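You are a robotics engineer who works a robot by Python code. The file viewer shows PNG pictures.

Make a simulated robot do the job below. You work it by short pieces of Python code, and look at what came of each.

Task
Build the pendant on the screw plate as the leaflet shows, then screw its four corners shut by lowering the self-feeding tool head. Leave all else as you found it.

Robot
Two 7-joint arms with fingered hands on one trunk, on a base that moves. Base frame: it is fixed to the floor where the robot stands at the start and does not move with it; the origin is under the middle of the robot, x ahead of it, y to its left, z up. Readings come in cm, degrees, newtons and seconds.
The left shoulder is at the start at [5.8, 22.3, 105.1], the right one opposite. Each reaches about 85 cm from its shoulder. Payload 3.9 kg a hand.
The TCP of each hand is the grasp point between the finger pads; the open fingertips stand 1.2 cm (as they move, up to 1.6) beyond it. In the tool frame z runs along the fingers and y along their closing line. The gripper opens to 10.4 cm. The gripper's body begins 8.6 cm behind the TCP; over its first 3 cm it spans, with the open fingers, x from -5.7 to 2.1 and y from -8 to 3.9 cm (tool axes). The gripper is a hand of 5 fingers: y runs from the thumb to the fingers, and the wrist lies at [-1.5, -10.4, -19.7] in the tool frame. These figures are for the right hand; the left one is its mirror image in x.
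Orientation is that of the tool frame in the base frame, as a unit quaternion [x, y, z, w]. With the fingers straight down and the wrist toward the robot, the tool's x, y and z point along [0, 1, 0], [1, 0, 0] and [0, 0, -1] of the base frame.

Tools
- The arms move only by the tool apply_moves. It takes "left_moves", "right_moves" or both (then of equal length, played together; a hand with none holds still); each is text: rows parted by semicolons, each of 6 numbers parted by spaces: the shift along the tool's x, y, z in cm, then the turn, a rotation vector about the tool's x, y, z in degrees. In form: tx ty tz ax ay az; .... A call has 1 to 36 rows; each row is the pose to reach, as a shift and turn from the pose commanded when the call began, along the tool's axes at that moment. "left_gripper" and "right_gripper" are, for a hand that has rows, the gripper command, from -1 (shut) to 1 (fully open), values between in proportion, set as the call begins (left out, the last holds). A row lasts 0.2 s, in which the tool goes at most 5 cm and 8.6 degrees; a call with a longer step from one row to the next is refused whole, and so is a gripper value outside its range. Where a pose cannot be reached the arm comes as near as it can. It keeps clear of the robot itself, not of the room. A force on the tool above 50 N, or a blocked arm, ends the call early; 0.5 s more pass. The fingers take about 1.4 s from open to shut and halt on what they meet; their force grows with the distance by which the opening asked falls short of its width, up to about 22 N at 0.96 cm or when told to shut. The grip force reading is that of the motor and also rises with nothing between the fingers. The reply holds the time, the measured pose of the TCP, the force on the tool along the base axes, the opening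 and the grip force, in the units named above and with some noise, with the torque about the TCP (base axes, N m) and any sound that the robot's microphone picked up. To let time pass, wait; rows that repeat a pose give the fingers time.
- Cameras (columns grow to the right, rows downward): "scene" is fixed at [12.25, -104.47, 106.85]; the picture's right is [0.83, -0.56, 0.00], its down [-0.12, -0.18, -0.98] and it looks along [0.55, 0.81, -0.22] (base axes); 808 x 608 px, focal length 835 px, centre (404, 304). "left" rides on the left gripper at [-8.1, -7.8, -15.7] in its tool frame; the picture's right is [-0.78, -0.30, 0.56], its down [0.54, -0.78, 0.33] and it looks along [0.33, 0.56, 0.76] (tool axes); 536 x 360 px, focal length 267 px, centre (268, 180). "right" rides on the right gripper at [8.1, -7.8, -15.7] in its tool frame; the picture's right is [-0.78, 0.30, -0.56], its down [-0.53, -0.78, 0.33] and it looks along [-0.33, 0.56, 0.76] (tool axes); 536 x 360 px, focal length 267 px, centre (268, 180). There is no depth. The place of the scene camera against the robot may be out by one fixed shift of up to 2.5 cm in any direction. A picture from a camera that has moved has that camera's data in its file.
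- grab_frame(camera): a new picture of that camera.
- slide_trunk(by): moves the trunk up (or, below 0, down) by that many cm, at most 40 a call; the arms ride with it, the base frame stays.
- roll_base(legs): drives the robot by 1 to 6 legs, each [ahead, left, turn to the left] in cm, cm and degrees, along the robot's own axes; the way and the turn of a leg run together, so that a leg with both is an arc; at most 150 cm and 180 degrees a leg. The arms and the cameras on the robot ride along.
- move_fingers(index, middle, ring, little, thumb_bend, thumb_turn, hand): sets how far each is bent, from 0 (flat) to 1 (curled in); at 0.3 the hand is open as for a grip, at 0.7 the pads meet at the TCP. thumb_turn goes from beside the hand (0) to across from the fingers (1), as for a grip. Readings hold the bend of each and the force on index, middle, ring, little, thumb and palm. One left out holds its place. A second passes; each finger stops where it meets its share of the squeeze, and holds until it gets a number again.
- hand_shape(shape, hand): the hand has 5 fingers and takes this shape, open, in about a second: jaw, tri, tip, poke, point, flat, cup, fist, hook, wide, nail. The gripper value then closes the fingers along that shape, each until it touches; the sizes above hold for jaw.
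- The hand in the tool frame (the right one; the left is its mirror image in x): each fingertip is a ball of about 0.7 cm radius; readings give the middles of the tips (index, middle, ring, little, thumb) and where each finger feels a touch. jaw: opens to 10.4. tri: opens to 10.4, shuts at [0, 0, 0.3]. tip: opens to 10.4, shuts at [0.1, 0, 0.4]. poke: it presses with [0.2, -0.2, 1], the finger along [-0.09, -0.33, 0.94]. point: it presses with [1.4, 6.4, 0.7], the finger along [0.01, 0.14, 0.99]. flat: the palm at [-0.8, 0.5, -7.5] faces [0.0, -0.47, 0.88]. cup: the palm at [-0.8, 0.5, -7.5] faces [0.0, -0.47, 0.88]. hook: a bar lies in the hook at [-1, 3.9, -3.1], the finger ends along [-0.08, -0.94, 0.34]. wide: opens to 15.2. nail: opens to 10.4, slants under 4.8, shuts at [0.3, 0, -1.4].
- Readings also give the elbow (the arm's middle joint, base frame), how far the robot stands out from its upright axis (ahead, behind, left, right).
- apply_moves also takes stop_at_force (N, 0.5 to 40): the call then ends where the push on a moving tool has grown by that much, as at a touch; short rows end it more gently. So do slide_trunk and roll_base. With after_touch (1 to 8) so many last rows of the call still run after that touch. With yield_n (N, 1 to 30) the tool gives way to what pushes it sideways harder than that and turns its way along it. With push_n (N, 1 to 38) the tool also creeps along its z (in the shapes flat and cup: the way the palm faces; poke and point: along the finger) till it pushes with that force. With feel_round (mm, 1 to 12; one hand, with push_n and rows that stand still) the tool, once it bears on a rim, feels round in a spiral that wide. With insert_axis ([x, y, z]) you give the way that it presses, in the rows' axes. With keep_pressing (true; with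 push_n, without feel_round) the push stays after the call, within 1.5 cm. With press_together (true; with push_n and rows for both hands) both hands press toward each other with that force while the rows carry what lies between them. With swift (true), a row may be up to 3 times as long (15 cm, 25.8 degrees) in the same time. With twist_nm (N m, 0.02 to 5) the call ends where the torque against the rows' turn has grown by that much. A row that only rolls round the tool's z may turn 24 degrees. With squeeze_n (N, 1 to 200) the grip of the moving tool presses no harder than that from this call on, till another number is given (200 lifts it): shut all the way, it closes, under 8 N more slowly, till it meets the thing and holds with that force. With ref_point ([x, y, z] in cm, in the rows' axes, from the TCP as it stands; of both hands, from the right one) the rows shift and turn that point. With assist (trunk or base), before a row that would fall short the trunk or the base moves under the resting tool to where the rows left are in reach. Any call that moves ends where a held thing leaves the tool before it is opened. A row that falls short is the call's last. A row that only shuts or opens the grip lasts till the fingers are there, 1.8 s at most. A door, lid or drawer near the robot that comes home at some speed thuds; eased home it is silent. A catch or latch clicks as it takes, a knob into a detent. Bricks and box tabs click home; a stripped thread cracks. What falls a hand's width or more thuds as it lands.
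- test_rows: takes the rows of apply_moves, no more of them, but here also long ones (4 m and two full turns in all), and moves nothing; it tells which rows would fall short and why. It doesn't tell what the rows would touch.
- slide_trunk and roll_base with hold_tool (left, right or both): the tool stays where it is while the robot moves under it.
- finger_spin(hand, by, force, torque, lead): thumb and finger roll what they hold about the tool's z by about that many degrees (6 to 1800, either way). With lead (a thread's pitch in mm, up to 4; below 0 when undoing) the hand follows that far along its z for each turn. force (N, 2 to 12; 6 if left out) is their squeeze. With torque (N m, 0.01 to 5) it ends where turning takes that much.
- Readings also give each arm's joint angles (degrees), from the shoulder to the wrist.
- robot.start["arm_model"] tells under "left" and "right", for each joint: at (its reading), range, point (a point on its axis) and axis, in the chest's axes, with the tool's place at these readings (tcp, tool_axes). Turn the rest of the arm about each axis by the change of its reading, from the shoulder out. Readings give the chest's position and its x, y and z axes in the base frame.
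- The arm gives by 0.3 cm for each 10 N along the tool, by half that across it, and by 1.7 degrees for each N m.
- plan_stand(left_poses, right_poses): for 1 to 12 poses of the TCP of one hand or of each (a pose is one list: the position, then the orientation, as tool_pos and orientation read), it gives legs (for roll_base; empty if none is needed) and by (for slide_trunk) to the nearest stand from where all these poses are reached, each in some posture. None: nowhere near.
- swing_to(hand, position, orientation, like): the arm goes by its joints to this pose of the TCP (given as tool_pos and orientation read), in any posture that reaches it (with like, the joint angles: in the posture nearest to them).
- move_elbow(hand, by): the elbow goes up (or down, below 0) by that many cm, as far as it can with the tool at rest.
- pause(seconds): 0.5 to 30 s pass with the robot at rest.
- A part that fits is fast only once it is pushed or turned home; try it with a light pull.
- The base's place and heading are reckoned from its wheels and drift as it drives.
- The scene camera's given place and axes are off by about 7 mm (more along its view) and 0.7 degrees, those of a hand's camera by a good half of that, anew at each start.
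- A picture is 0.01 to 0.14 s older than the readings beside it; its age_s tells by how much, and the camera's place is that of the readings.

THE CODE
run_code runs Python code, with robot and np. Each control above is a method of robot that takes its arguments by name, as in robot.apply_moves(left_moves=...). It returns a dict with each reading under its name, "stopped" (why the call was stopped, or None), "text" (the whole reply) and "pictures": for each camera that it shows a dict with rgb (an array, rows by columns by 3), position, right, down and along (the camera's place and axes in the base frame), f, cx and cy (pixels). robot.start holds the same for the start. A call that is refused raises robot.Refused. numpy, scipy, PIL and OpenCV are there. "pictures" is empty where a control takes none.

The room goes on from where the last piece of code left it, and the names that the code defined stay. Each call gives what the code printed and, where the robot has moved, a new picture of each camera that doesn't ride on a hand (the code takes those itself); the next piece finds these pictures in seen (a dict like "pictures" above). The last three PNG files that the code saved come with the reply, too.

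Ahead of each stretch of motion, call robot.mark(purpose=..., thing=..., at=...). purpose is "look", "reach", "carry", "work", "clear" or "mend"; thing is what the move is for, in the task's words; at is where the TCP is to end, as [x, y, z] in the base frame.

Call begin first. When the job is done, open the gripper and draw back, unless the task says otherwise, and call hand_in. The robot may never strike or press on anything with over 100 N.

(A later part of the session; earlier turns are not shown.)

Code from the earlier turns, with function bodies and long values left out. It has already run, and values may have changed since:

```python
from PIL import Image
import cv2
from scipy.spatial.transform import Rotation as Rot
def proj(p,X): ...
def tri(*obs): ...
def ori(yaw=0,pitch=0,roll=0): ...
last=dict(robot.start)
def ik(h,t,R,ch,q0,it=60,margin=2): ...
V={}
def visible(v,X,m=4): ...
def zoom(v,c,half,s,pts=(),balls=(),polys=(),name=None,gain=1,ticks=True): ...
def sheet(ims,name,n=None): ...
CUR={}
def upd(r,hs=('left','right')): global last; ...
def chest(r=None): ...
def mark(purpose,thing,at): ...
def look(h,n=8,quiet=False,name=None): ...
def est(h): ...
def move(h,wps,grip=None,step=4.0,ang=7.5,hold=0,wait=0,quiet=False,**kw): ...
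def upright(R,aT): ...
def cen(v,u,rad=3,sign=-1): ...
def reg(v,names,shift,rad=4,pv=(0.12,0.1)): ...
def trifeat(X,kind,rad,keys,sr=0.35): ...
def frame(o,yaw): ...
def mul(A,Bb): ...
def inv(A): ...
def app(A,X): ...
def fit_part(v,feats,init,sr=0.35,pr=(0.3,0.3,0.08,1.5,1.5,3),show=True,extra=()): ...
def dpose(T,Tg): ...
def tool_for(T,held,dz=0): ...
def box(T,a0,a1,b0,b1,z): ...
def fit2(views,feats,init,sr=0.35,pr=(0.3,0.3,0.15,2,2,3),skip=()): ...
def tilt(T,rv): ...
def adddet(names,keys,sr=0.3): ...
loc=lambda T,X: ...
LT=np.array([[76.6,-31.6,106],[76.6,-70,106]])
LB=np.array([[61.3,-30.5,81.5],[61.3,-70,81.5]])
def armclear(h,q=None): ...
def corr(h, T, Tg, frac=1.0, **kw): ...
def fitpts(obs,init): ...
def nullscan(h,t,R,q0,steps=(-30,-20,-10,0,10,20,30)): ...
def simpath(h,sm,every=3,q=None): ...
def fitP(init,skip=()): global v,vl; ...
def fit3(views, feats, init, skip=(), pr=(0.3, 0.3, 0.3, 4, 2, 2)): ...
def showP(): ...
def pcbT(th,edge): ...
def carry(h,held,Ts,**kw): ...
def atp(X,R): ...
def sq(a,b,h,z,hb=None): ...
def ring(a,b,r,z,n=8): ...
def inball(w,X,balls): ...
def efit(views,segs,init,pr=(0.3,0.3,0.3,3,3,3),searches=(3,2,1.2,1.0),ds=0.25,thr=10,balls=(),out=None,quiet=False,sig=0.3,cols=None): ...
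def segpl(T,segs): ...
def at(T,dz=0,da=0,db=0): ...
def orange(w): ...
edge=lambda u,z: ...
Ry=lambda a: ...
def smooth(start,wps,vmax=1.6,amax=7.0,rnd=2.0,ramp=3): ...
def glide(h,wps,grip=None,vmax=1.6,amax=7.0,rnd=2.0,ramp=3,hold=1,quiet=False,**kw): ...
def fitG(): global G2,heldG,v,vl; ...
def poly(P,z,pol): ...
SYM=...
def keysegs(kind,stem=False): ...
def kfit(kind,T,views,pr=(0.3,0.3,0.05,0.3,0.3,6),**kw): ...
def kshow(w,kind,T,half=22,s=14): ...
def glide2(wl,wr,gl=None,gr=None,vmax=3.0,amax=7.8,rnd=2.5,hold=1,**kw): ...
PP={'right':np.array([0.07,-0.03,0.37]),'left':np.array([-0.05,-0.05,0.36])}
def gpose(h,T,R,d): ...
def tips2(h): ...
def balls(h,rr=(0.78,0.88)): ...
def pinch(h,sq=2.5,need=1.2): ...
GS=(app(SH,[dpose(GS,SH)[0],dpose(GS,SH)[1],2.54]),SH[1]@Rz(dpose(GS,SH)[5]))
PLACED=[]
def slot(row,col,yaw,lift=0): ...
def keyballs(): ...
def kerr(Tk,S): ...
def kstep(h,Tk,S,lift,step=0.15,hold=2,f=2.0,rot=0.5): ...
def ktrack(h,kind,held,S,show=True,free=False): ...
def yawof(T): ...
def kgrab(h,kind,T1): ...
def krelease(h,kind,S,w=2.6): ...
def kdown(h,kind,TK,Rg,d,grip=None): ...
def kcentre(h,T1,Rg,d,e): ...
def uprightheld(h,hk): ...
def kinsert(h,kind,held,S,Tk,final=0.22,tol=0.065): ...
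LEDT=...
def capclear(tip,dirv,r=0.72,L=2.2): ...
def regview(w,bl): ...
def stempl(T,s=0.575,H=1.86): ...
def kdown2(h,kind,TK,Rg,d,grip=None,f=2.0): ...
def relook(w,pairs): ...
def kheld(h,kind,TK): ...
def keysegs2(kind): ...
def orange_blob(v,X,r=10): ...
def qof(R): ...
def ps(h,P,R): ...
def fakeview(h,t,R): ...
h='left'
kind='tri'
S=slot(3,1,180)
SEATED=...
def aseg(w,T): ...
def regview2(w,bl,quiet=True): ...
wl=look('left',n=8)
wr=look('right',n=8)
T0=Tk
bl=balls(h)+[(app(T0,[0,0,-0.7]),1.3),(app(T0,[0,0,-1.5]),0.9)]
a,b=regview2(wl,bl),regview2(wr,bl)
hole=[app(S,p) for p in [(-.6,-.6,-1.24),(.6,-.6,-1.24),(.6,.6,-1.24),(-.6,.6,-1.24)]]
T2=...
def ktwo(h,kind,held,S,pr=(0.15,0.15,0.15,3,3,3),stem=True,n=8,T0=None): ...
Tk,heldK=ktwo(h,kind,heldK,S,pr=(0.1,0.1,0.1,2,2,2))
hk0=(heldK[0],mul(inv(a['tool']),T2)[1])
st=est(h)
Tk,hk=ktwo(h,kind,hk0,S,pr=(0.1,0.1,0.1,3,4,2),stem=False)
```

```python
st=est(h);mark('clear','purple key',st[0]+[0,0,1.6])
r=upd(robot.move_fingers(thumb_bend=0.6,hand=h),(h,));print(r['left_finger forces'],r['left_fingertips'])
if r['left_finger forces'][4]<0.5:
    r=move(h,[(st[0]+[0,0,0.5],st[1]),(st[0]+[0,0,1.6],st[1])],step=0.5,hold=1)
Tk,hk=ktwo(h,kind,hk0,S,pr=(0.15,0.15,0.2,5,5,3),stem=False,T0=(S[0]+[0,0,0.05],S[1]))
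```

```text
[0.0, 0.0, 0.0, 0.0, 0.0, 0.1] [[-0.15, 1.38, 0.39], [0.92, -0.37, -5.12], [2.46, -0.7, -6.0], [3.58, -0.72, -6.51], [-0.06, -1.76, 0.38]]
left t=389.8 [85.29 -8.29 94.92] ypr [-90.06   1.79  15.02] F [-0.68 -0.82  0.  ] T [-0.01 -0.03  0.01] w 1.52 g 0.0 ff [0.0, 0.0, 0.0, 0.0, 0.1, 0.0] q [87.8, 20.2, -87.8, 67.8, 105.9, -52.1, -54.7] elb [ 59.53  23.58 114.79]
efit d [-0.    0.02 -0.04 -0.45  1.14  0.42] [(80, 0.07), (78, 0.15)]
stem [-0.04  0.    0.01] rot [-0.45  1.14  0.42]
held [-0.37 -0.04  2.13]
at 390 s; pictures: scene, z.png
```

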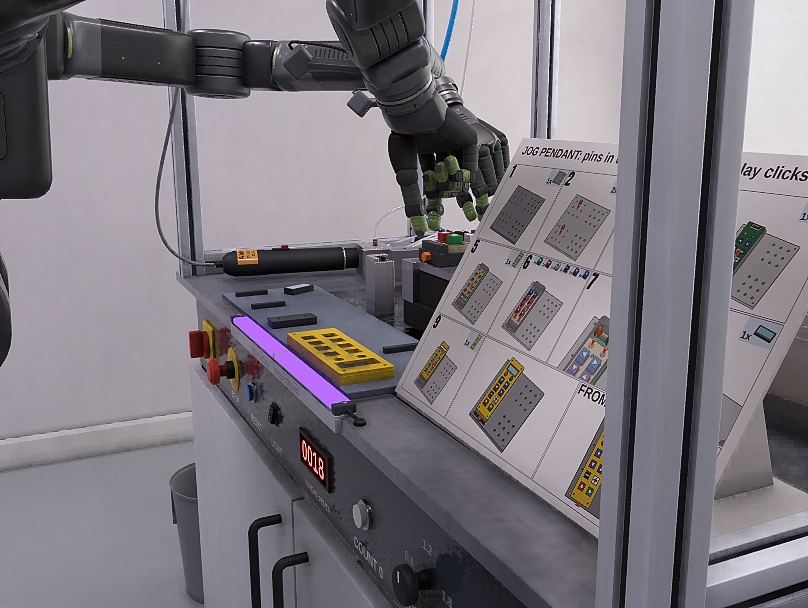

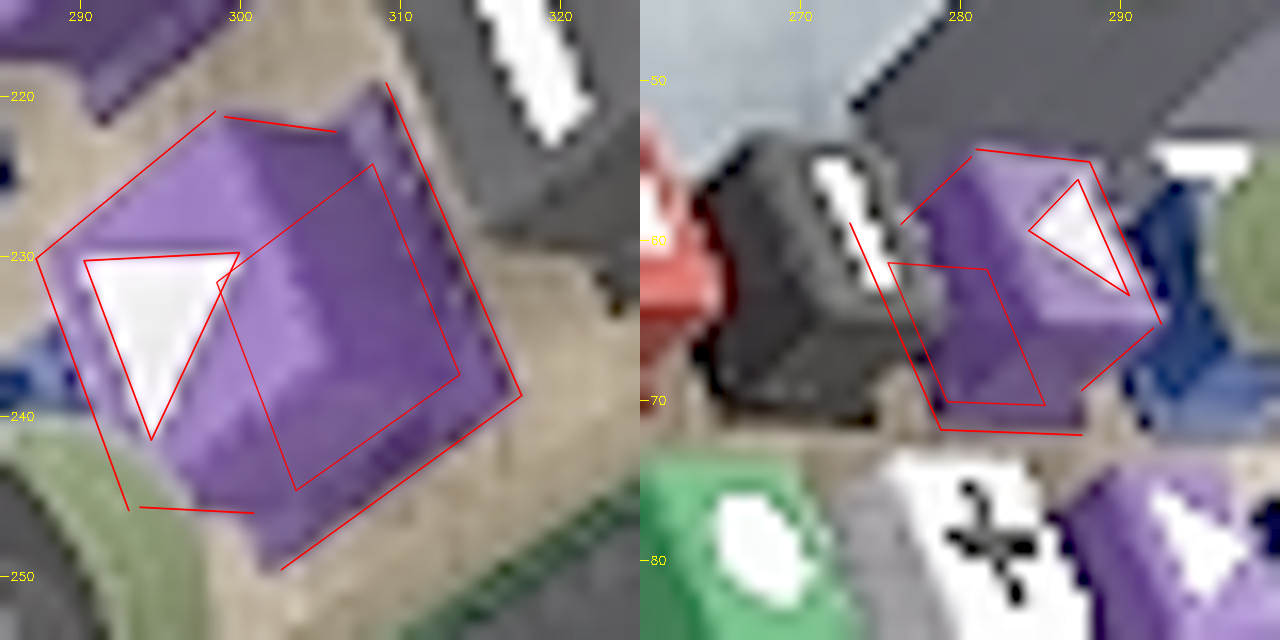

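```python
PLACED.append(S);SEATED.append(('tri',S))
wl=look('left',n=8,name='a.png');wr=look('right',n=8)
def rect(v,res=0.035):
    o=LT[0];ex=np.array([0,-1.,0]);ey=LB[0]-LT[0];L=np.linalg.norm(ey);ey=ey/L
    xs,ys=np.meshgrid(np.arange(-2,44,res),np.arange(-2,L+2,res))
    uv=proj(v,o+xs[...,None]*ex+ys[...,None]*ey).astype(np.float32)-0.5
    return cv2.remap(v['rgb'],uv[...,0],uv[...,1],cv2.INTER_CUBIC)
Image.fromarray(rect(V['R5'])).save('b.png');Image.fromarray(rect(V['R3'])).save('c.png')
```

```text
L263 n 7 med 0.24 d [ 0.03 -0.01 -0.04 -0.04  0.06  0.01] tool [85.28 -8.33 94.97] [-90.05   1.88  15.  ] raw-tool [ 0.02  0.04 -0.05]
R264 n 14 med 0.15 d [-0.    0.03  0.01  0.05 -0.06 -0.08] tool [ 70.04 -24.    96.36] [37.97  0.35 -4.9 ] raw-tool [-0.14  0.12  0.03]
at 390 s; pictures: a.png, b.png, c.png
```

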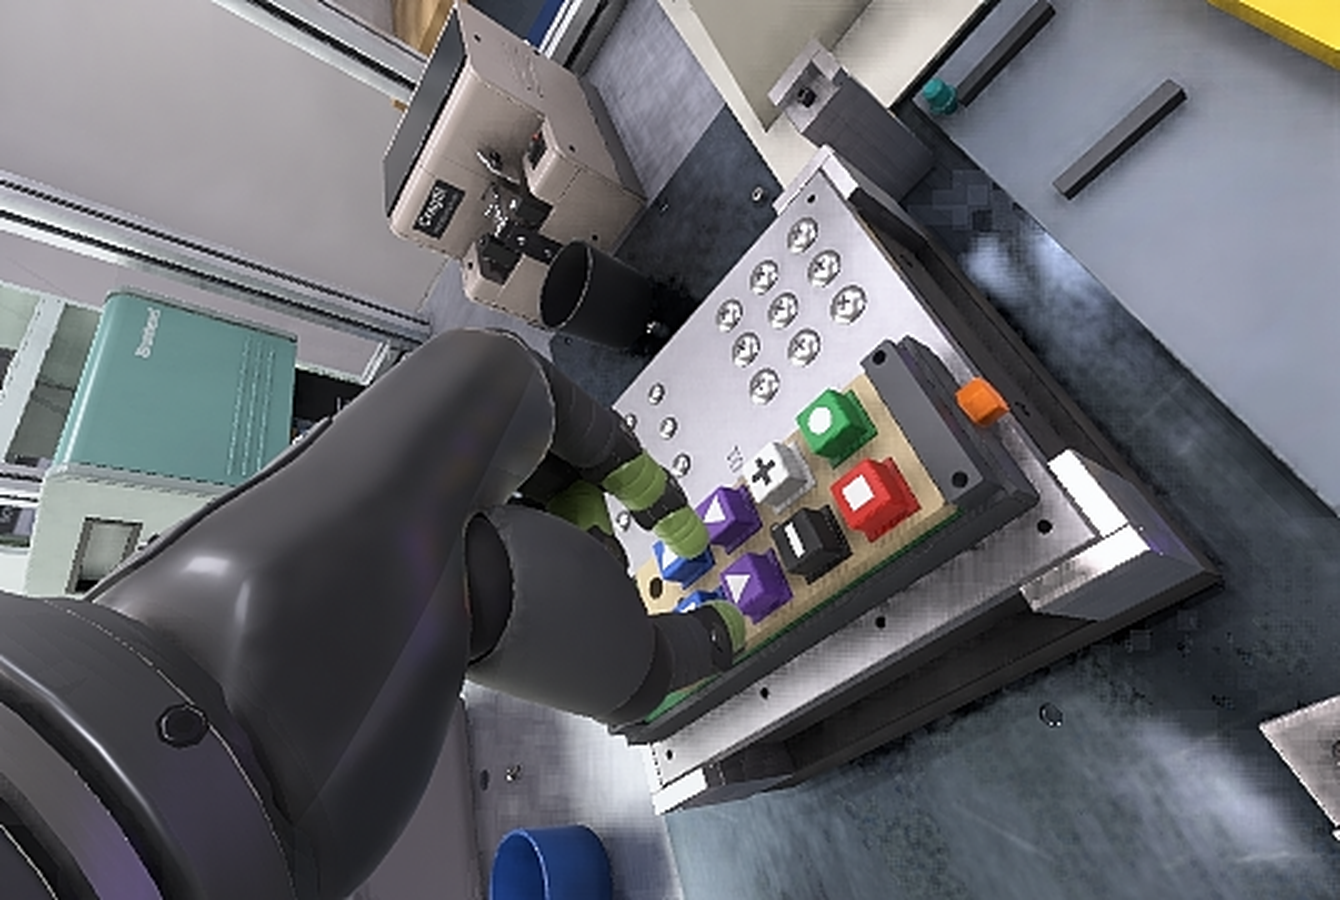

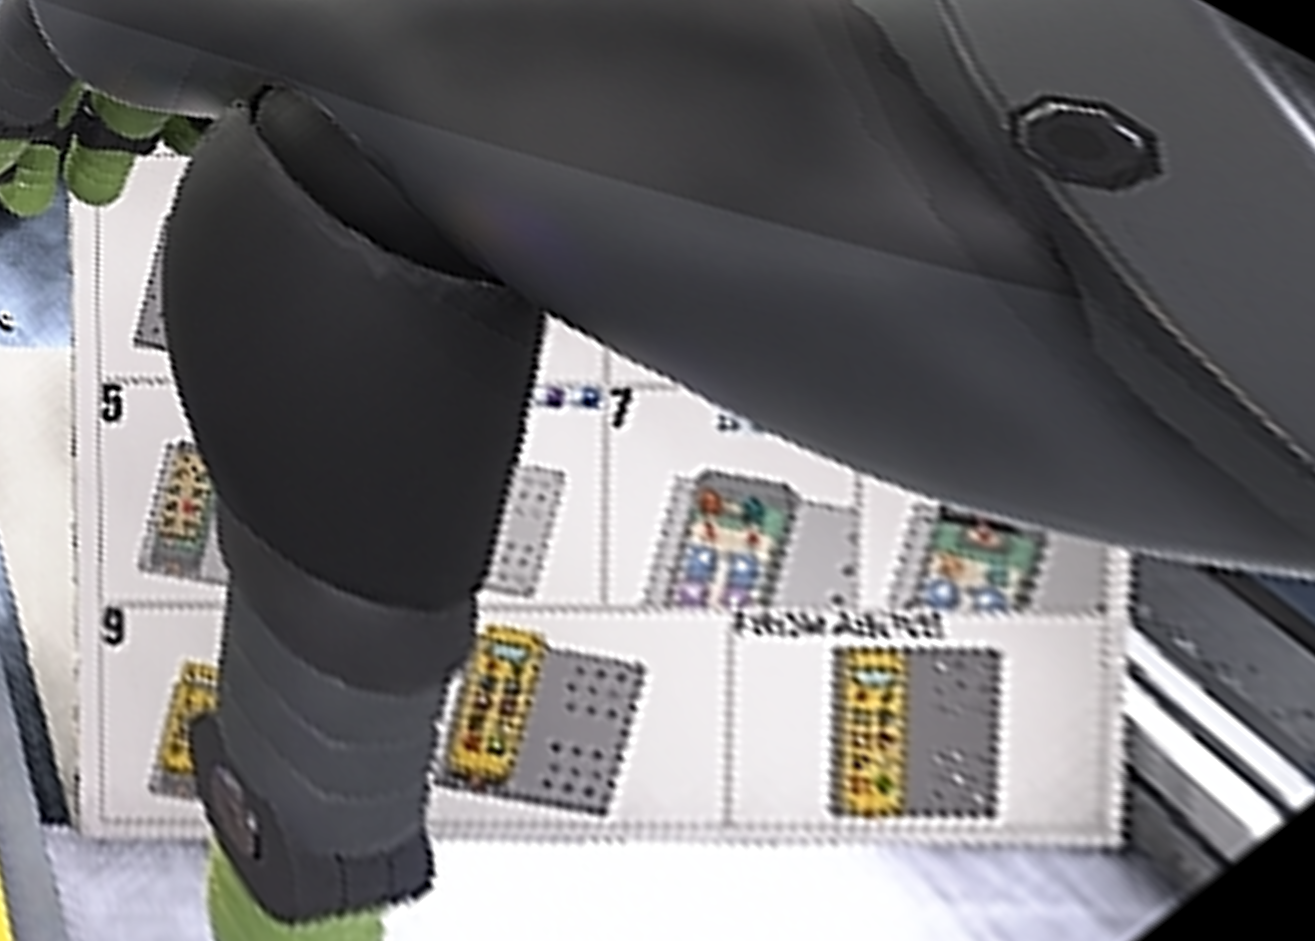

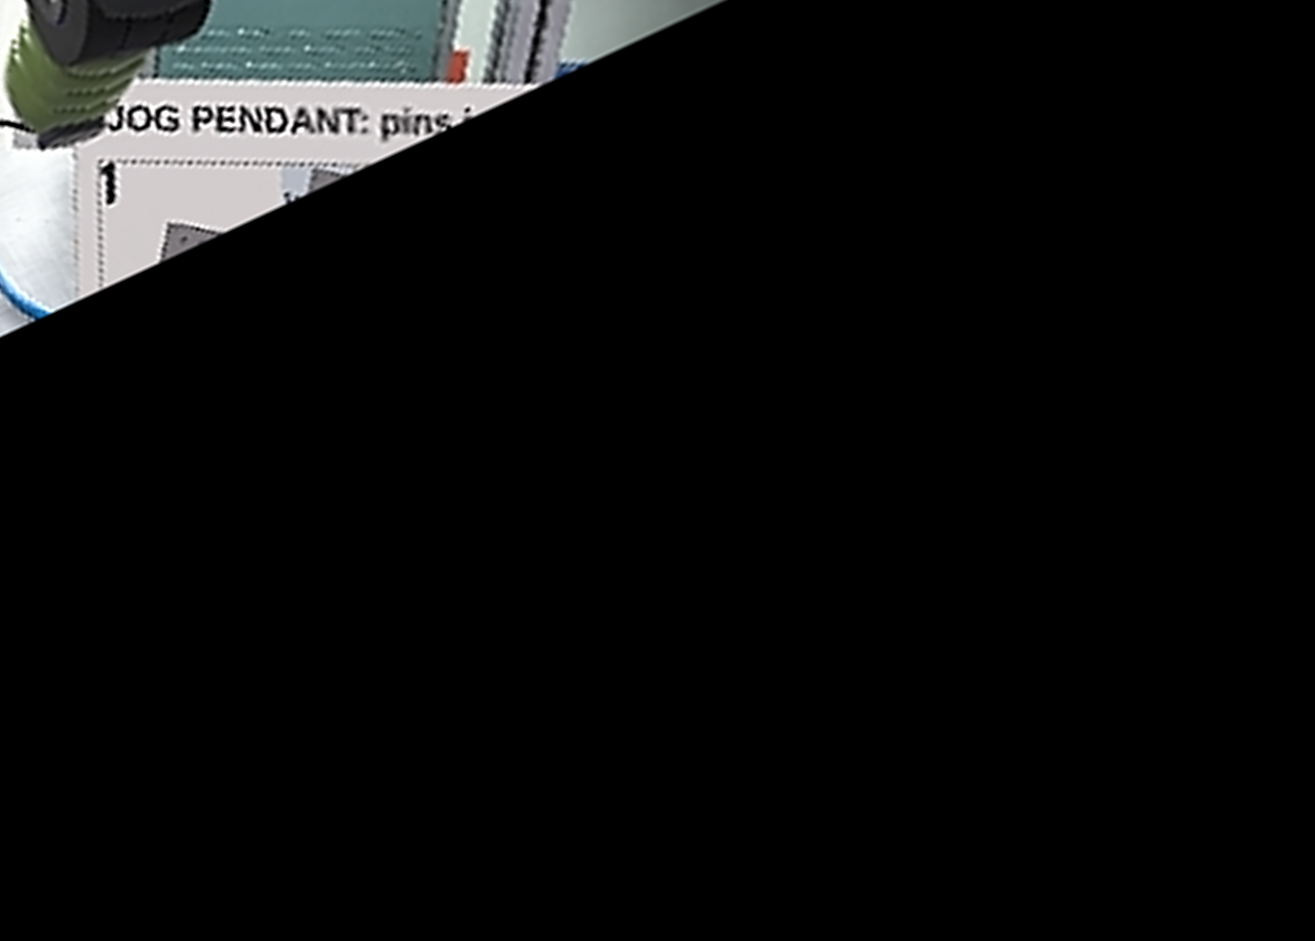

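```python
ey=(LB[0]-LT[0])/np.linalg.norm(LB[0]-LT[0])
P8=LT[0]+np.array([0,-1.,0])*32.5+ey*15.5
c=[]
for k,v in V.items():
    if 'position' not in v: continue
    vv=dict(v);vv['nomask']=False
    if visible(vv,P8,10):
        e=proj(v,np.array([P8,P8+[0,-1,0],P8+ey]));c.append((abs(np.cross(e[1]-e[0],e[2]-e[0])),k))
c.sort(reverse=True);print([(k,round(a)) for a,k in c][:40])
def rect2(v,x0,x1,y0,y1,res=0.025):
    xs,ys=np.meshgrid(np.arange(x0,x1,res),np.arange(y0,y1,res))
    uv=proj(v,LT[0]+xs[...,None]*np.array([0,-1.,0])+ys[...,None]*ey).astype(np.float32)-0.5
    return cv2.remap(v['rgb'],uv[...,0],uv[...,1],cv2.INTER_CUBIC)
ks=[k for a,k in c if k[0]!='S'][:3]+[k for a,k in c if k[0]=='S'][:1]
sheet([rect2(V[k],18,38,9,29,0.03) for k in ks],'b.png',2);print(ks)
```

```text
[('S142', 179), ('S199', 179), ('S98', 179), ('S93', 179), ('S85', 179), ('S72', 179), ('S65', 179), ('S63', 179), ('S61', 179), ('S44', 179), ('S40', 179), ('S38', 179), ('S158', 179), ('S154', 179), ('S150', 179), ('S127', 179), ('S117', 179), ('S104', 179), ('S101', 179), ('S112', 179), ('S0', 179), ('R2', 35), ('R1', 28), ('R78', 22), ('R80', 21), ('R23', 21), ('R68', 21), ('R45', 21), ('R41', 21), ('R139', 10), ('R138', 9)]
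['R2', 'R1', 'R78', 'S142']
at 390 s; pictures: b.png
```

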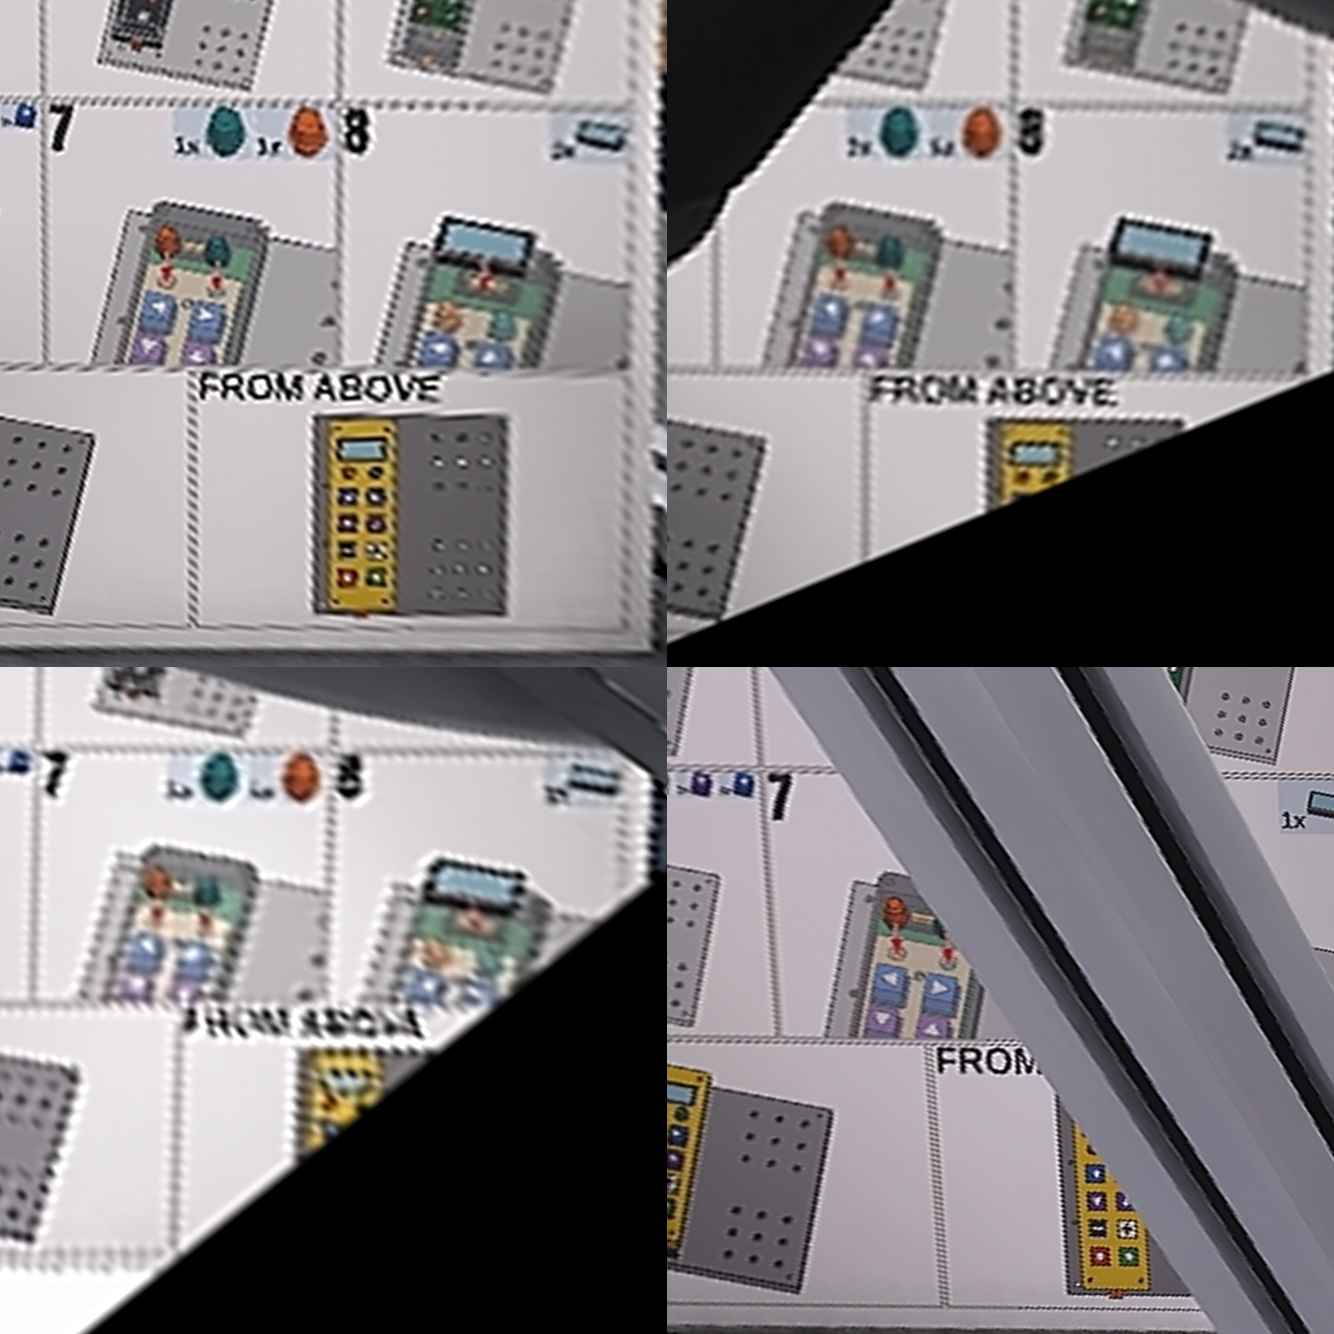

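```python
def toolview(v,T,plane,val,ar,br,res=0.02,gain=1.6):
    a,b=np.meshgrid(np.arange(ar[0],ar[1],res),np.arange(br[0],br[1],res))
    P=np.stack([np.full_like(a,val),a,b],-1) if plane=='x' else np.stack([a,np.full_like(a,val),b],-1)
    uv=proj(v,P@T[1].T+T[0]).astype(np.float32)-0.5
    im=cv2.remap((255*(v['rgb']/255.)**(1/gain)).astype(np.uint8),uv[...,0],uv[...,1],cv2.INTER_CUBIC)
    for x in range(int(np.ceil(ar[0])),int(ar[1])+1):
        j=int((x-ar[0])/res)
        if x%2==0: cv2.putText(im,str(x),(j-8,12),0,0.4,(255,0,0),1)
        for y in range(int(np.ceil(br[0])),int(br[1])+1):
            i=int((y-br[0])/res);cv2.circle(im,(j,i),1,(255,0,0),-1)
            if y%2==0 and x==int(np.ceil(ar[0])): cv2.putText(im,str(y),(2,i+4),0,0.4,(255,0,0),1)
    return im
sc=look('scene',n=6)
T10=V['R206']['tool']
print((T10[0]-V['S199']['position'])@T10[1],(wr['tool'][0]-sc['position'])@wr['tool'][1])
sheet([toolview(V['S199'],T10,'x',-2,(-16,8),(-26,2),0.035),toolview(sc,wr['tool'],'y',2,(-12,12),(-26,2),0.035)],'b.png')
# post and stand
ims=[zoom(v,proj(v,[74,-28,86]),55,6,gain=1.4,polys=[[[x,y,z] for x,y in ((74,-27),(77,-27),(77,-30),(74,-30),(74,-27))] for z in (80.5,89.1)]) for v in (wl,V['R207'])]
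sheet(ims,'z.png')
```

```text
[73.82 47.58 13.18] [38.55 80.43  8.61]
at 390 s; pictures: b.png, z.png
```

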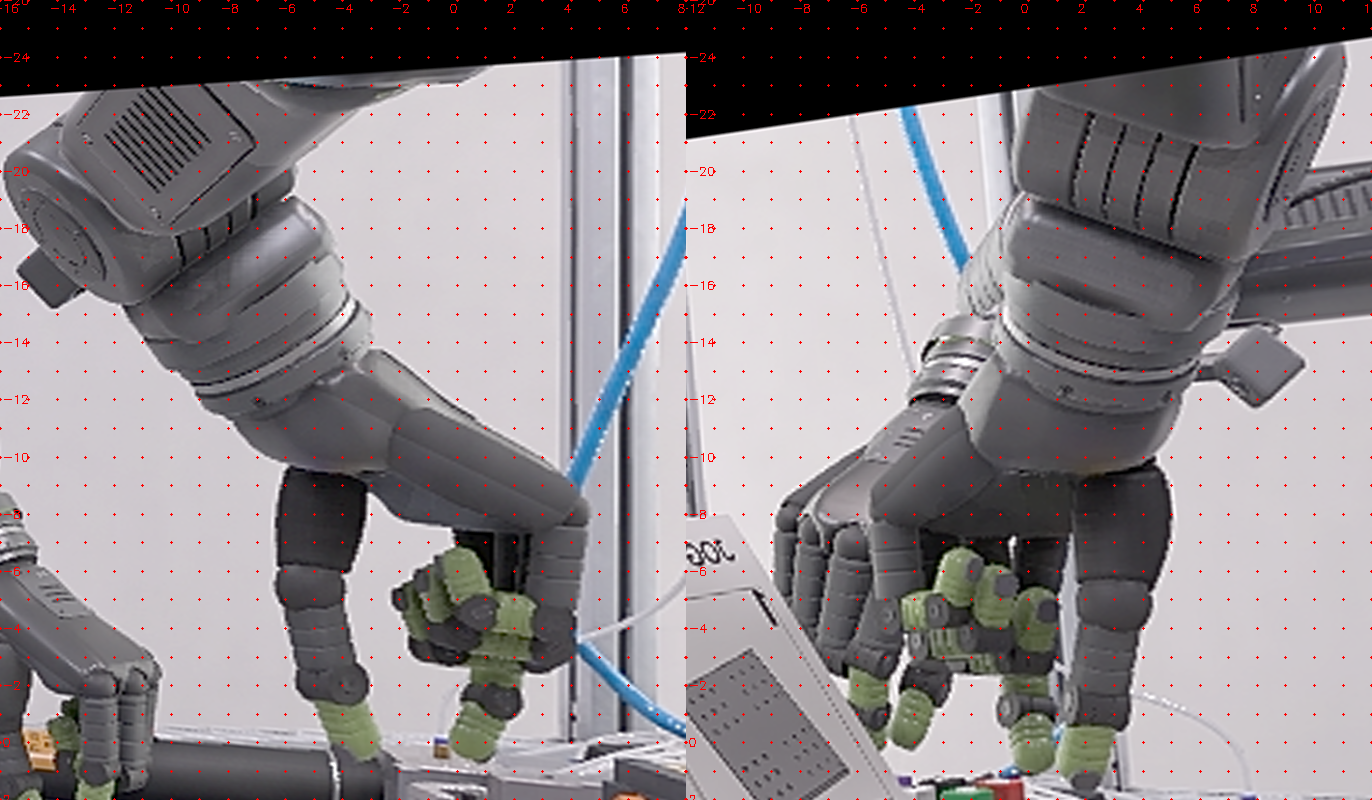

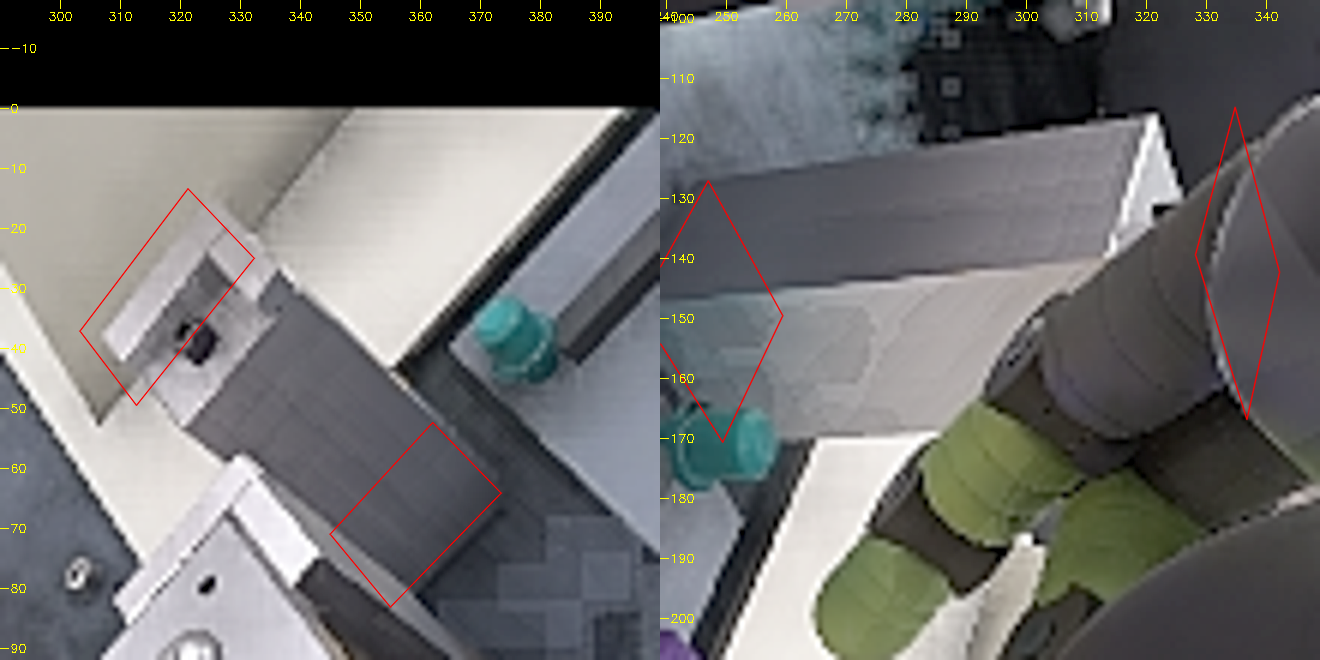

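```python
def handcaps(h,a=1.7):
    d=a-1.7
    ch=[[(0,a,.4,.72),(0,2.5+.7*d,-1.4,.8),(.3,3.3+.4*d,-3.9,.9),(.6,3,-8.5,1.0)],
        [(0,-a-.05,.3,.85),(0,-2.9-.7*d,-2.1,1.05),(0,-3.7-.4*d,-5.5,1.2),(0,-3.4,-9.5,1.6)],
        [(-.8,-.4,-4.8,.75),(-1,.3,-3.3,.85),(-1.1,3,-3.3,.9),(-1.2,3,-8.3,1)],
        [(-2.5,-.75,-5.6,.75),(-2.6,.1,-3.8,.85),(-2.7,2.7,-3.3,.9),(-2.9,2.7,-8.2,1)],
        [(-3.6,-.8,-6.2,.75),(-3.9,0,-4.6,.85),(-4.3,2,-3.5,.9),(-4.7,2.1,-8,1),(-4,-3,-10.5,1.6)],
        [(.6,3,-8.5,1.0),(.5,-2,-11,1.8)],[(-1.5,-5.2,-12.3,3.5),(-1.5,-10.4,-19.7,4.6)],[(8.1,-7.8,-15.7,2.0),(3,-8,-17,1)]]
    P=[];N=[]
    for i,c in enumerate(ch):
        c=np.array(c,float)
        for p,q in zip(c[:-1],c[1:]):
            for s in np.linspace(0,1,9): P.append(p*(1-s)+q*s);N.append(i)
    P=np.array(P)
    if h=='left': P[:,0]*=-1
    return P,np.array(N)
def dbox(P,lo,hi):
    d=np.maximum(np.array(lo)-P,P-np.array(hi));return np.linalg.norm(np.maximum(d,0),axis=1)+np.minimum(d.max(1),0)
eyL=(LB[0]-LT[0])/np.linalg.norm(LB[0]-LT[0]);exL=np.array([0,-1.,0]);exL=exL-eyL*(exL@eyL);exL/=np.linalg.norm(exL);nL=np.cross(exL,eyL)
def clearW(h,t,R,a=1.7,obs=None):
    C,N=handcaps(h,a);P=C[:,:3]@R.T+t;out={}
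    for n,(lo,hi) in obs.items():
        d=dbox(P,lo,hi)-C[:,3];i=d.argmin();out[n]=(round(float(d[i]),2),int(N[i]))
    Q=(P-LT[0])@np.stack([exL,eyL,nL],1);d=dbox(Q,[0,0,-.4],[38,29,.4])-C[:,3];i=d.argmin();out['leaf']=(round(float(d[i]),2),int(N[i]))
    return out
OB1={'post':([73.9,-30,80],[77,-26.9,88.2]),'lip':([73.9,-30.1,80],[74.5,-26.9,89]),'stand':([76.1,-23.9,80],[96.7,-4.3,89.4]),'bar':([66.8,-27.3,80],[71.6,-26.3,81.85]),'cover':([58,-28.3,80],[64.2,-10.7,82.5])}
for yw in (20,30,40,50,60):
    for rl in (-20,-30,-40):
        R=ori(yw,2,rl);t=LEDT-[0,0,0.3]-R@PP['right'];c=clearW('right',t,R,1.6,OB1);print(yw,rl,min(v[0] for k,v in c.items() if k!='bar'),c)
```

```text
20 -20 -1.83 {'post': (-1.83, 3), 'lip': (-1.18, 3), 'stand': (1.28, 0), 'bar': (0.55, 1), 'cover': (4.27, 1), 'leaf': (0.34, 4)}
20 -30 -1.52 {'post': (-1.52, 3), 'lip': (-1.19, 4), 'stand': (1.19, 0), 'bar': (0.54, 1), 'cover': (4.07, 1), 'leaf': (2.23, 4)}
20 -40 -0.96 {'post': (-0.83, 3), 'lip': (-0.96, 4), 'stand': (1.26, 0), 'bar': (0.53, 1), 'cover': (3.77, 1), 'leaf': (4.03, 1)}
30 -20 -1.75 {'post': (-1.75, 3), 'lip': (-1.15, 3), 'stand': (1.56, 0), 'bar': (0.77, 1), 'cover': (4.35, 1), 'leaf': (-0.18, 4)}
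30 -30 -1.17 {'post': (-1.14, 3), 'lip': (-1.17, 4), 'stand': (1.71, 0), 'bar': (0.76, 1), 'cover': (4.06, 1), 'leaf': (1.57, 4)}
30 -40 -0.96 {'post': (-0.68, 4), 'lip': (-0.96, 4), 'stand': (1.79, 2), 'bar': (0.75, 1), 'cover': (3.66, 1), 'leaf': (3.22, 1)}
40 -20 -1.43 {'post': (-1.43, 3), 'lip': (-1.16, 3), 'stand': (1.96, 2), 'bar': (0.98, 1), 'cover': (4.55, 1), 'leaf': (-0.65, 4)}
40 -30 -1.13 {'post': (-0.9, 4), 'lip': (-1.13, 4), 'stand': (1.99, 2), 'bar': (0.97, 1), 'cover': (4.13, 1), 'leaf': (0.89, 4)}
40 -40 -0.89 {'post': (-0.68, 4), 'lip': (-0.89, 4), 'stand': (2.15, 2), 'bar': (0.96, 1), 'cover': (3.62, 1), 'leaf': (2.33, 1)}
50 -20 -1.3 {'post': (-1.3, 4), 'lip': (-1.12, 3), 'stand': (2.05, 2), 'bar': (0.92, 0), 'cover': (4.85, 1), 'leaf': (-1.03, 4)}
50 -30 -1.12 {'post': (-0.9, 4), 'lip': (-1.12, 4), 'stand': (2.27, 3), 'bar': (0.92, 0), 'cover': (4.33, 1), 'leaf': (0.22, 4)}
50 -40 -0.76 {'post': (-0.64, 4), 'lip': (-0.76, 4), 'stand': (2.38, 3), 'bar': (0.93, 0), 'cover': (3.7, 1), 'leaf': (1.48, 1)}
60 -20 -1.35 {'post': (-1.3, 4), 'lip': (-1.16, 4), 'stand': (2.09, 3), 'bar': (0.72, 0), 'cover': (5.24, 1), 'leaf': (-1.35, 6)}
60 -30 -1.18 {'post': (-0.9, 4), 'lip': (-1.18, 4), 'stand': (2.26, 3), 'bar': (0.73, 0), 'cover': (4.67, 1), 'leaf': (-0.41, 4)}
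60 -40 -0.55 {'post': (-0.48, 4), 'lip': (-0.55, 4), 'stand': (2.61, 3), 'bar': (0.73, 0), 'cover': (3.95, 1), 'leaf': (0.61, 1)}
at 390 s; pictures: none, as the robot has not moved
```

```python
OB1['mat']=([50,-60,70],[120,60,81.17])
ch=chest()
res=[]
for h_ in ('right','left'):
  for yw in range(-100,121,10):
    for rl in range(-60,61,10):
      for pt in (0,10):
        R=ori(yw,pt,rl);t=LEDT-[0,0,0.3]-R@PP[h_];c=clearW(h_,t,R,1.6,OB1)
        m=min(v[0] for k,v in c.items() if k not in('bar','mat'))
        if m>0.25 and c['mat'][0]>0.2: res.append((h_,yw,pt,rl,m,c))
for h_,yw,pt,rl,m,c in res:
    R=ori(yw,pt,rl);t=LEDT-[0,0,0.3]-R@PP[h_]
    best=None
    for q0 in ([last[h_+'_joint angles']],[[75,13,-105,123,28,-100,92]],[[90,33,-120,120,33,-93,89]]):
        q,e,P=ik(h_,t,R,ch,np.array(q0[0],float))
        if best is None or e<best[1]: best=(q,e)
    print(h_,yw,pt,rl,'clear',m,{k:v for k,v in c.items() if v[0]<m+0.3},'ik',round(best[1],2),np.round(best[0]) if best[1]<0.3 else '')
```

```text
right -100 0 -10 clear 0.53 {'post': (0.77, 0), 'lip': (0.57, 0), 'bar': (0.23, 1), 'mat': (0.68, 1), 'leaf': (0.53, 4)} ik 0.0 [  81.   23.  -99.   79.   75. -113.  154.]
right -100 10 0 clear 0.89 {'post': (0.89, 1), 'lip': (0.89, 1), 'bar': (0.01, 1), 'mat': (0.4, 1)} ik 0.0 [  86.   17. -112.   82.   77. -111.  166.]
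right -100 10 10 clear 0.91 {'post': (0.91, 1), 'lip': (0.91, 1), 'bar': (0.0, 1), 'mat': (0.4, 1)} ik 1.3 
right -100 10 20 clear 0.92 {'post': (0.92, 1), 'lip': (0.92, 1), 'bar': (-0.01, 1), 'mat': (0.39, 1), 'leaf': (1.03, 2)} ik 3.38 
right -100 10 30 clear 0.9 {'post': (0.93, 1), 'lip': (0.93, 1), 'bar': (-0.02, 1), 'mat': (0.39, 1), 'leaf': (0.9, 2)} ik 4.95 
right -100 10 40 clear 0.8 {'post': (0.94, 1), 'lip': (0.94, 1), 'bar': (-0.03, 1), 'cover': (0.86, 4), 'mat': (0.38, 1), 'leaf': (0.8, 2)} ik 5.53 
right -90 10 0 clear 0.58 {'post': (0.67, 0), 'lip': (0.58, 0), 'bar': (-0.17, 1), 'mat': (0.4, 1)} ik 0.0 [  85.   20. -110.   88.   68. -112.  161.]
right -90 10 10 clear 0.64 {'bar': (-0.18, 1), 'mat': (0.4, 1), 'leaf': (0.64, 3)} ik 0.0 [  84.   22. -111.   96.   61. -112.  170.]
right -90 10 20 clear 0.33 {'bar': (-0.19, 1), 'mat': (0.39, 1), 'leaf': (0.33, 3)} ik 1.6 
right 60 0 -60 clear 0.44 {'post': (0.44, 0), 'lip': (0.44, 0), 'bar': (0.66, 0), 'mat': (0.48, 7)} ik 0.0 [  92.   38. -145.  123.  -21.  -74.   60.]
right 60 0 -50 clear 0.44 {'post': (0.44, 0), 'lip': (0.44, 0), 'bar': (0.7, 0), 'mat': (0.65, 1)} ik 0.0 [  98.   41. -145.  124.  -14.  -62.   63.]
right 60 10 -50 clear 0.44 {'post': (0.44, 0), 'lip': (0.44, 0), 'mat': (0.37, 1), 'leaf': (0.48, 1)} ik 0.0 [  91.   48. -141.  123.  -28.  -61.   70.]
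left -100 10 40 clear 0.41 {'post': (0.47, 4), 'lip': (0.41, 4), 'bar': (-0.03, 1), 'mat': (0.38, 1)} ik 0.0 [  90.   -2. -126.   87.   -8.  -23.   65.]
left -100 10 50 clear 0.61 {'bar': (-0.05, 1), 'mat': (0.37, 1), 'leaf': (0.61, 0)} ik 0.0 [  90.   -5. -131.   90.  -19.  -37.   73.]
left 60 0 -40 clear 0.43 {'post': (0.43, 0), 'lip': (0.43, 0), 'bar': (0.71, 0), 'mat': (0.65, 1)} ik 0.28 [  55.  -21.  -90.   67.    2. -102.  156.]
left 60 0 -30 clear 0.44 {'post': (0.44, 0), 'lip': (0.44, 0), 'bar': (0.7, 0), 'mat': (0.66, 1), 'leaf': (0.45, 1)} ik 3.0
at 390 s; pictures: none, as the robot has not moved
```

```python
def keyboxes():
    o={}
    for i,(kd,Sk) in enumerate(SEATED):
        c=Sk[0];o['k%d'%i]=([c[0]-.72,c[1]-.72,91],[c[0]+.72,c[1]+.72,c[2]-0.03])
    o['guide']=([79,-12.4,89],[91.3,-7.1,91.57]);o['end']=([93.6,-12.8,89],[95,-6.8,91.8]);o['plate']=([76,-24,80],[97,-4,89.3])
    return o
SL=(app(GS,[3.98,-1.3,1.15]),GS[1]);print(SL[0],GS[0])
OB2=keyboxes()
def best_ik(h_,t,R,seeds):
    best=None
    for q0 in seeds:
        q,e,P=ik(h_,t,R,ch,np.array(q0,float))
        if best is None or e<best[1]: best=(q,e)
    return best
for h_,rl,yws in (('right',-50,range(50,131,10)),('right',-55,range(70,121,10)),('right',-5,list(range(60,121,15))+list(range(-120,-59,15))),('left',45,range(-130,-59,15))):
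    for yw in yws:
        R=ori(yw,2 if h_=='right' else 8,rl);t=SL[0]+[0,0,0.2]-[0,0,0.25]-R@PP[h_];c=clearW(h_,t,R,1.25,OB2)
        m=min(v[0] for v in c.values());q,e=best_ik(h_,t,R,[last[h_+'_joint angles'],[100,28,-112,85,104,-26,-49],[85,20,-110,88,68,-112,161]])
        print(h_,rl,yw,m,{k:v for k,v in c.items() if v[0]<m+0.15},round(e,2),np.round(q))
```

```text
[ 90.33 -11.04  92.72] [86.35 -9.73 91.57]
right -50 50 -0.54 {'k1': (-0.54, 1)} 0.0 [  91.   14. -109.   84.   25.  -59.   34.]
right -50 60 -0.3 {'k1': (-0.3, 1)} 0.0 [ 114.    2. -145.   87.   23.  -37.   69.]
right -50 70 -0.05 {'k1': (-0.05, 1)} 0.0 [ 113.    7. -145.   88.    8.  -29.   73.]
right -50 80 0.22 {'k1': (0.22, 1), 'guide': (0.25, 1)} 0.0 [  99.   23. -120.   87.   21.  -22.   27.]
right -50 90 0.2 {'k2': (0.2, 0), 'guide': (0.25, 1)} 0.0 [ 107.   20. -135.   84.  -30.   -9.   84.]
right -50 100 0.05 {'k2': (0.05, 0)} 0.01 [  86.   30. -101.   79.  107.  -16.  -83.]
right -50 110 0.03 {'k1': (0.15, 0), 'k2': (0.03, 0)} 0.01 [ 108.   17. -144.   71.   46.   27.    2.]
right -50 120 -0.1 {'k1': (-0.1, 0)} 0.0 [  76.   26.  -79.   62.  127.  -46. -126.]
right -50 130 -0.31 {'k1': (-0.31, 0)} 0.01 [ 100.   13. -144.   49.   28.   56.   10.]
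right -55 70 -0.11 {'k1': (-0.11, 1)} 0.0 [  99.   19. -122.   89.   13.  -38.   40.]
right -55 80 0.17 {'k1': (0.17, 1), 'k2': (0.3, 0), 'guide': (0.25, 1)} 0.0 [ 82.  28. -97.  89.  22. -31.   2.]
right -55 90 0.09 {'k2': (0.09, 0)} 0.0 [  95.   28. -116.   86.   12.  -13.   23.]
right -55 100 -0.04 {'k2': (-0.04, 0)} 0.01 [  87.   31. -104.   81.  100.   -9.  -79.]
right -55 110 -0.02 {'k1': (0.09, 0), 'k2': (-0.02, 0)} 0.0 [  75.   31.  -83.   74.  119.  -28. -114.]
right -55 120 -0.15 {'k1': (-0.15, 0)} 0.0 [  72.   28.  -76.   65.  127.  -43. -131.]
right -5 60 0.13 {'k1': (0.13, 1), 'guide': (0.27, 1)} 0.0 [  95.   16. -106.   57.  115.  -41.  -30.]
right -5 75 0.27 {'guide': (0.27, 1)} 0.0 [ 104.    5. -141.   45.   -4.   45.  105.]
right -5 90 0.27 {'guide': (0.27, 1)} 0.0 [ 89.   4. -97.  23. 133. -69. -81.]
right -5 105 0.27 {'guide': (0.27, 1)} 2.01 [ 89.   4. -96.  24. 134. -77. -93.]
code16:34: RuntimeWarning: divide by zero encountered in scalar divide
  dq=np.degrees(dq);dq*=min(1,20/np.abs(dq).max())
right -5 120 0.27 {'k1': (0.27, 0), 'k2': (0.32, 0), 'guide': (0.27, 1)} 4.26 [  89.    4.  -95.   24.  134.  -84. -104.]
right -5 -120 0.27 {'k1': (0.3, 0), 'guide': (0.27, 1)} 8.26 [  94.  -12. -102.   24.   87. -113.  151.]
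right -5 -105 0.27 {'guide': (0.27, 1)} 6.1 [  90.  -12.  -95.   27.   69. -108.  137.]
right -5 -90 0.27 {'guide': (0.27, 1)} 4.29 [  88.  -21.  -90.   10.   55. -101.  116.]
right -5 -75 0.27 {'guide': (0.27, 1)} 2.48 [ 88. -21. -90.  12.  51. -97. 104.]
right -5 -60 0.16 {'k1': (0.17, 1), 'k2': (0.16, 1), 'guide': (0.27, 1)} 0.57 [ 87. -21. -90.  12.  48. -92.  92.]
left 45 -130 -0.13 {'k1': (-0.13, 0)} 0.0 [  78.    9.  -76.   34.  134.  -67. -136.]
left 45 -115 0.12 {'k1': (0.17, 0), 'guide': (0.12, 1)} 0.0 [  77.   19.  -80.   58.  126.  -43. -115.]
left 45 -100 0.12 {'k2': (0.12, 1), 'guide': (0.12, 1)} 0.0 [ 76.  22. -83.  71.  99. -27. -79.]
left 45 -85 -0.23 {'k2': (-0.23, 1)} 0.0 [ 107.   10. -136.   79.  -24.  -11.   93.]
left 45 -70 -0.35 {'k2': (-0.35, 1)} 0.0 [ 112.    1. -144.   82.    7.  -26.   84.]
at 390 s; pictures: none, as the robot has not moved
```

```python
w7=V['R207']
print('post near-left top',tri((wl,320.5,53.5),(w7,321.5,116.5)))
print('post front-left top',tri((wl,336,34.5),(w7,314,139.5)))
for yw in (50,55,60,65,70):
    for rl in (-45,-50,-55):
        R=ori(yw,2,rl);t=LEDT-[0,0,0.3]-R@PP['right'];c=clearW('right',t,R,1.55,OB1)
        q,e=best_ik('right',t,R,[[90,33,-120,120,33,-93,89]])
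        print(yw,rl,{k:v for k,v in c.items() if v[0]<1.3},round(e,2),np.round(q),armclear('right',q))
def boxp(lo,hi):
    x0,y0,z0=lo;x1,y1,z1=hi
    return [[[x0,y0,z],[x1,y0,z],[x1,y1,z],[x0,y1,z]] for z in (z0,z1)]+[[[x,y,z0],[x,y,z1]] for x in (x0,x1) for y in (y0,y1)]
pl=boxp([73.9,-30,80.5],[77,-26.9,88.2])+boxp([66.8,-27.3,81.17],[71.6,-26.3,81.85])+[[LB[0],LT[0]]]
sheet([zoom(v,proj(v,[71,-28,85]),65,5,gain=1.4,polys=pl) for v in (wl,w7,wr,V['L169'])],'z.png',2)
```

```text
post near-left top (array([ 76.8 , -26.83,  88.06]), [0.0, 0.0])
post front-left top (array([ 74.41, -27.2 ,  87.82]), [0.2, 0.2])
50 -45 {'post': (-0.28, 4), 'lip': (-0.35, 4), 'bar': (0.9, 0), 'mat': (0.6, 1)} 0.0 [  97.   39. -141.  124.   -4.  -66.   67.] [25.1, 14.3, 9.2]
50 -50 {'post': (0.18, 4), 'lip': (0.14, 4), 'bar': (0.9, 0), 'mat': (0.6, 1)} 0.0 [  97.   35. -144.  124.   -7.  -73.   69.] [23.9, 14.6, 9.6]
50 -55 {'post': (0.19, 0), 'lip': (0.19, 0), 'bar': (0.9, 0), 'mat': (0.59, 1)} 0.0 [  95.   33. -145.  123.   -9.  -80.   68.] [22.7, 14.9, 10.0]
55 -45 {'post': (-0.15, 4), 'lip': (-0.2, 4), 'bar': (0.81, 0), 'mat': (0.6, 1), 'leaf': (1.25, 1)} 0.0 [  99.   42. -143.  124.   -9.  -61.   66.] [26.1, 14.0, 8.9]
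55 -50 {'post': (0.32, 0), 'lip': (0.3, 4), 'bar': (0.81, 0), 'mat': (0.6, 1)} 0.0 [  97.   39. -145.  124.  -12.  -68.   67.] [24.9, 14.3, 9.2]
55 -55 {'post': (0.32, 0), 'lip': (0.32, 0), 'bar': (0.8, 0), 'mat': (0.59, 1)} 0.0 [  94.   37. -145.  124.  -15.  -74.   65.] [23.7, 14.5, 9.5]
60 -45 {'post': (-0.0, 4), 'lip': (-0.04, 4), 'bar': (0.71, 0), 'mat': (0.6, 1), 'leaf': (0.8, 1)} 0.0 [ 100.   44. -144.  124.  -13.  -55.   65.] [27.1, 13.7, 8.5]
60 -50 {'post': (0.45, 0), 'lip': (0.45, 0), 'bar': (0.71, 0), 'mat': (0.6, 1), 'leaf': (0.95, 1)} 0.0 [  97.   42. -145.  124.  -17.  -62.   64.] [25.9, 14.0, 8.9]
60 -55 {'post': (0.45, 0), 'lip': (0.45, 0), 'bar': (0.7, 0), 'mat': (0.59, 1), 'leaf': (1.1, 1)} 0.0 [  94.   41. -145.  124.  -20.  -68.   63.] [24.8, 14.2, 9.1]
65 -45 {'post': (0.15, 4), 'lip': (0.12, 4), 'bar': (0.61, 0), 'mat': (0.6, 1), 'leaf': (0.32, 1)} 0.02 [ 100.   47. -145.  123.  -17.  -49.   64.] [28.0, 13.5, 8.3]
65 -50 {'post': (0.58, 0), 'lip': (0.58, 0), 'bar': (0.62, 0), 'mat': (0.6, 1), 'leaf': (0.45, 1)} 0.0 [  97.   46. -145.  124.  -21.  -55.   63.] [27.0, 13.8, 8.6]
65 -55 {'post': (0.58, 0), 'lip': (0.58, 0), 'bar': (0.6, 0), 'mat': (0.59, 1), 'leaf': (0.59, 1)} 0.0 [  94.   45. -145.  123.  -25.  -61.   61.] [26.0, 14.0, 8.8]
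70 -45 {'post': (0.31, 4), 'lip': (0.28, 4), 'bar': (0.51, 0), 'mat': (0.6, 1), 'leaf': (-0.17, 1)} 0.0 [ 101.   50. -145.  122.  -22.  -42.   62.] [29.0, 13.1, 8.1]
70 -50 {'post': (0.72, 0), 'lip': (0.72, 0), 'bar': (0.52, 0), 'mat': (0.6, 1), 'leaf': (-0.04, 1)} 0.0 [  98.   49. -145.  123.  -26.  -48.   62.] [28.1, 13.5, 8.4]
70 -55 {'post': (0.72, 0), 'lip': (0.72, 0), 'bar': (0.51, 0), 'mat': (0.59, 1), 'leaf': (0.07, 1)} 0.01 [  95.   48. -144.  123.  -30.  -54.   60.] [27.2, 13.7, 8.6]
at 390 s; pictures: z.png
```

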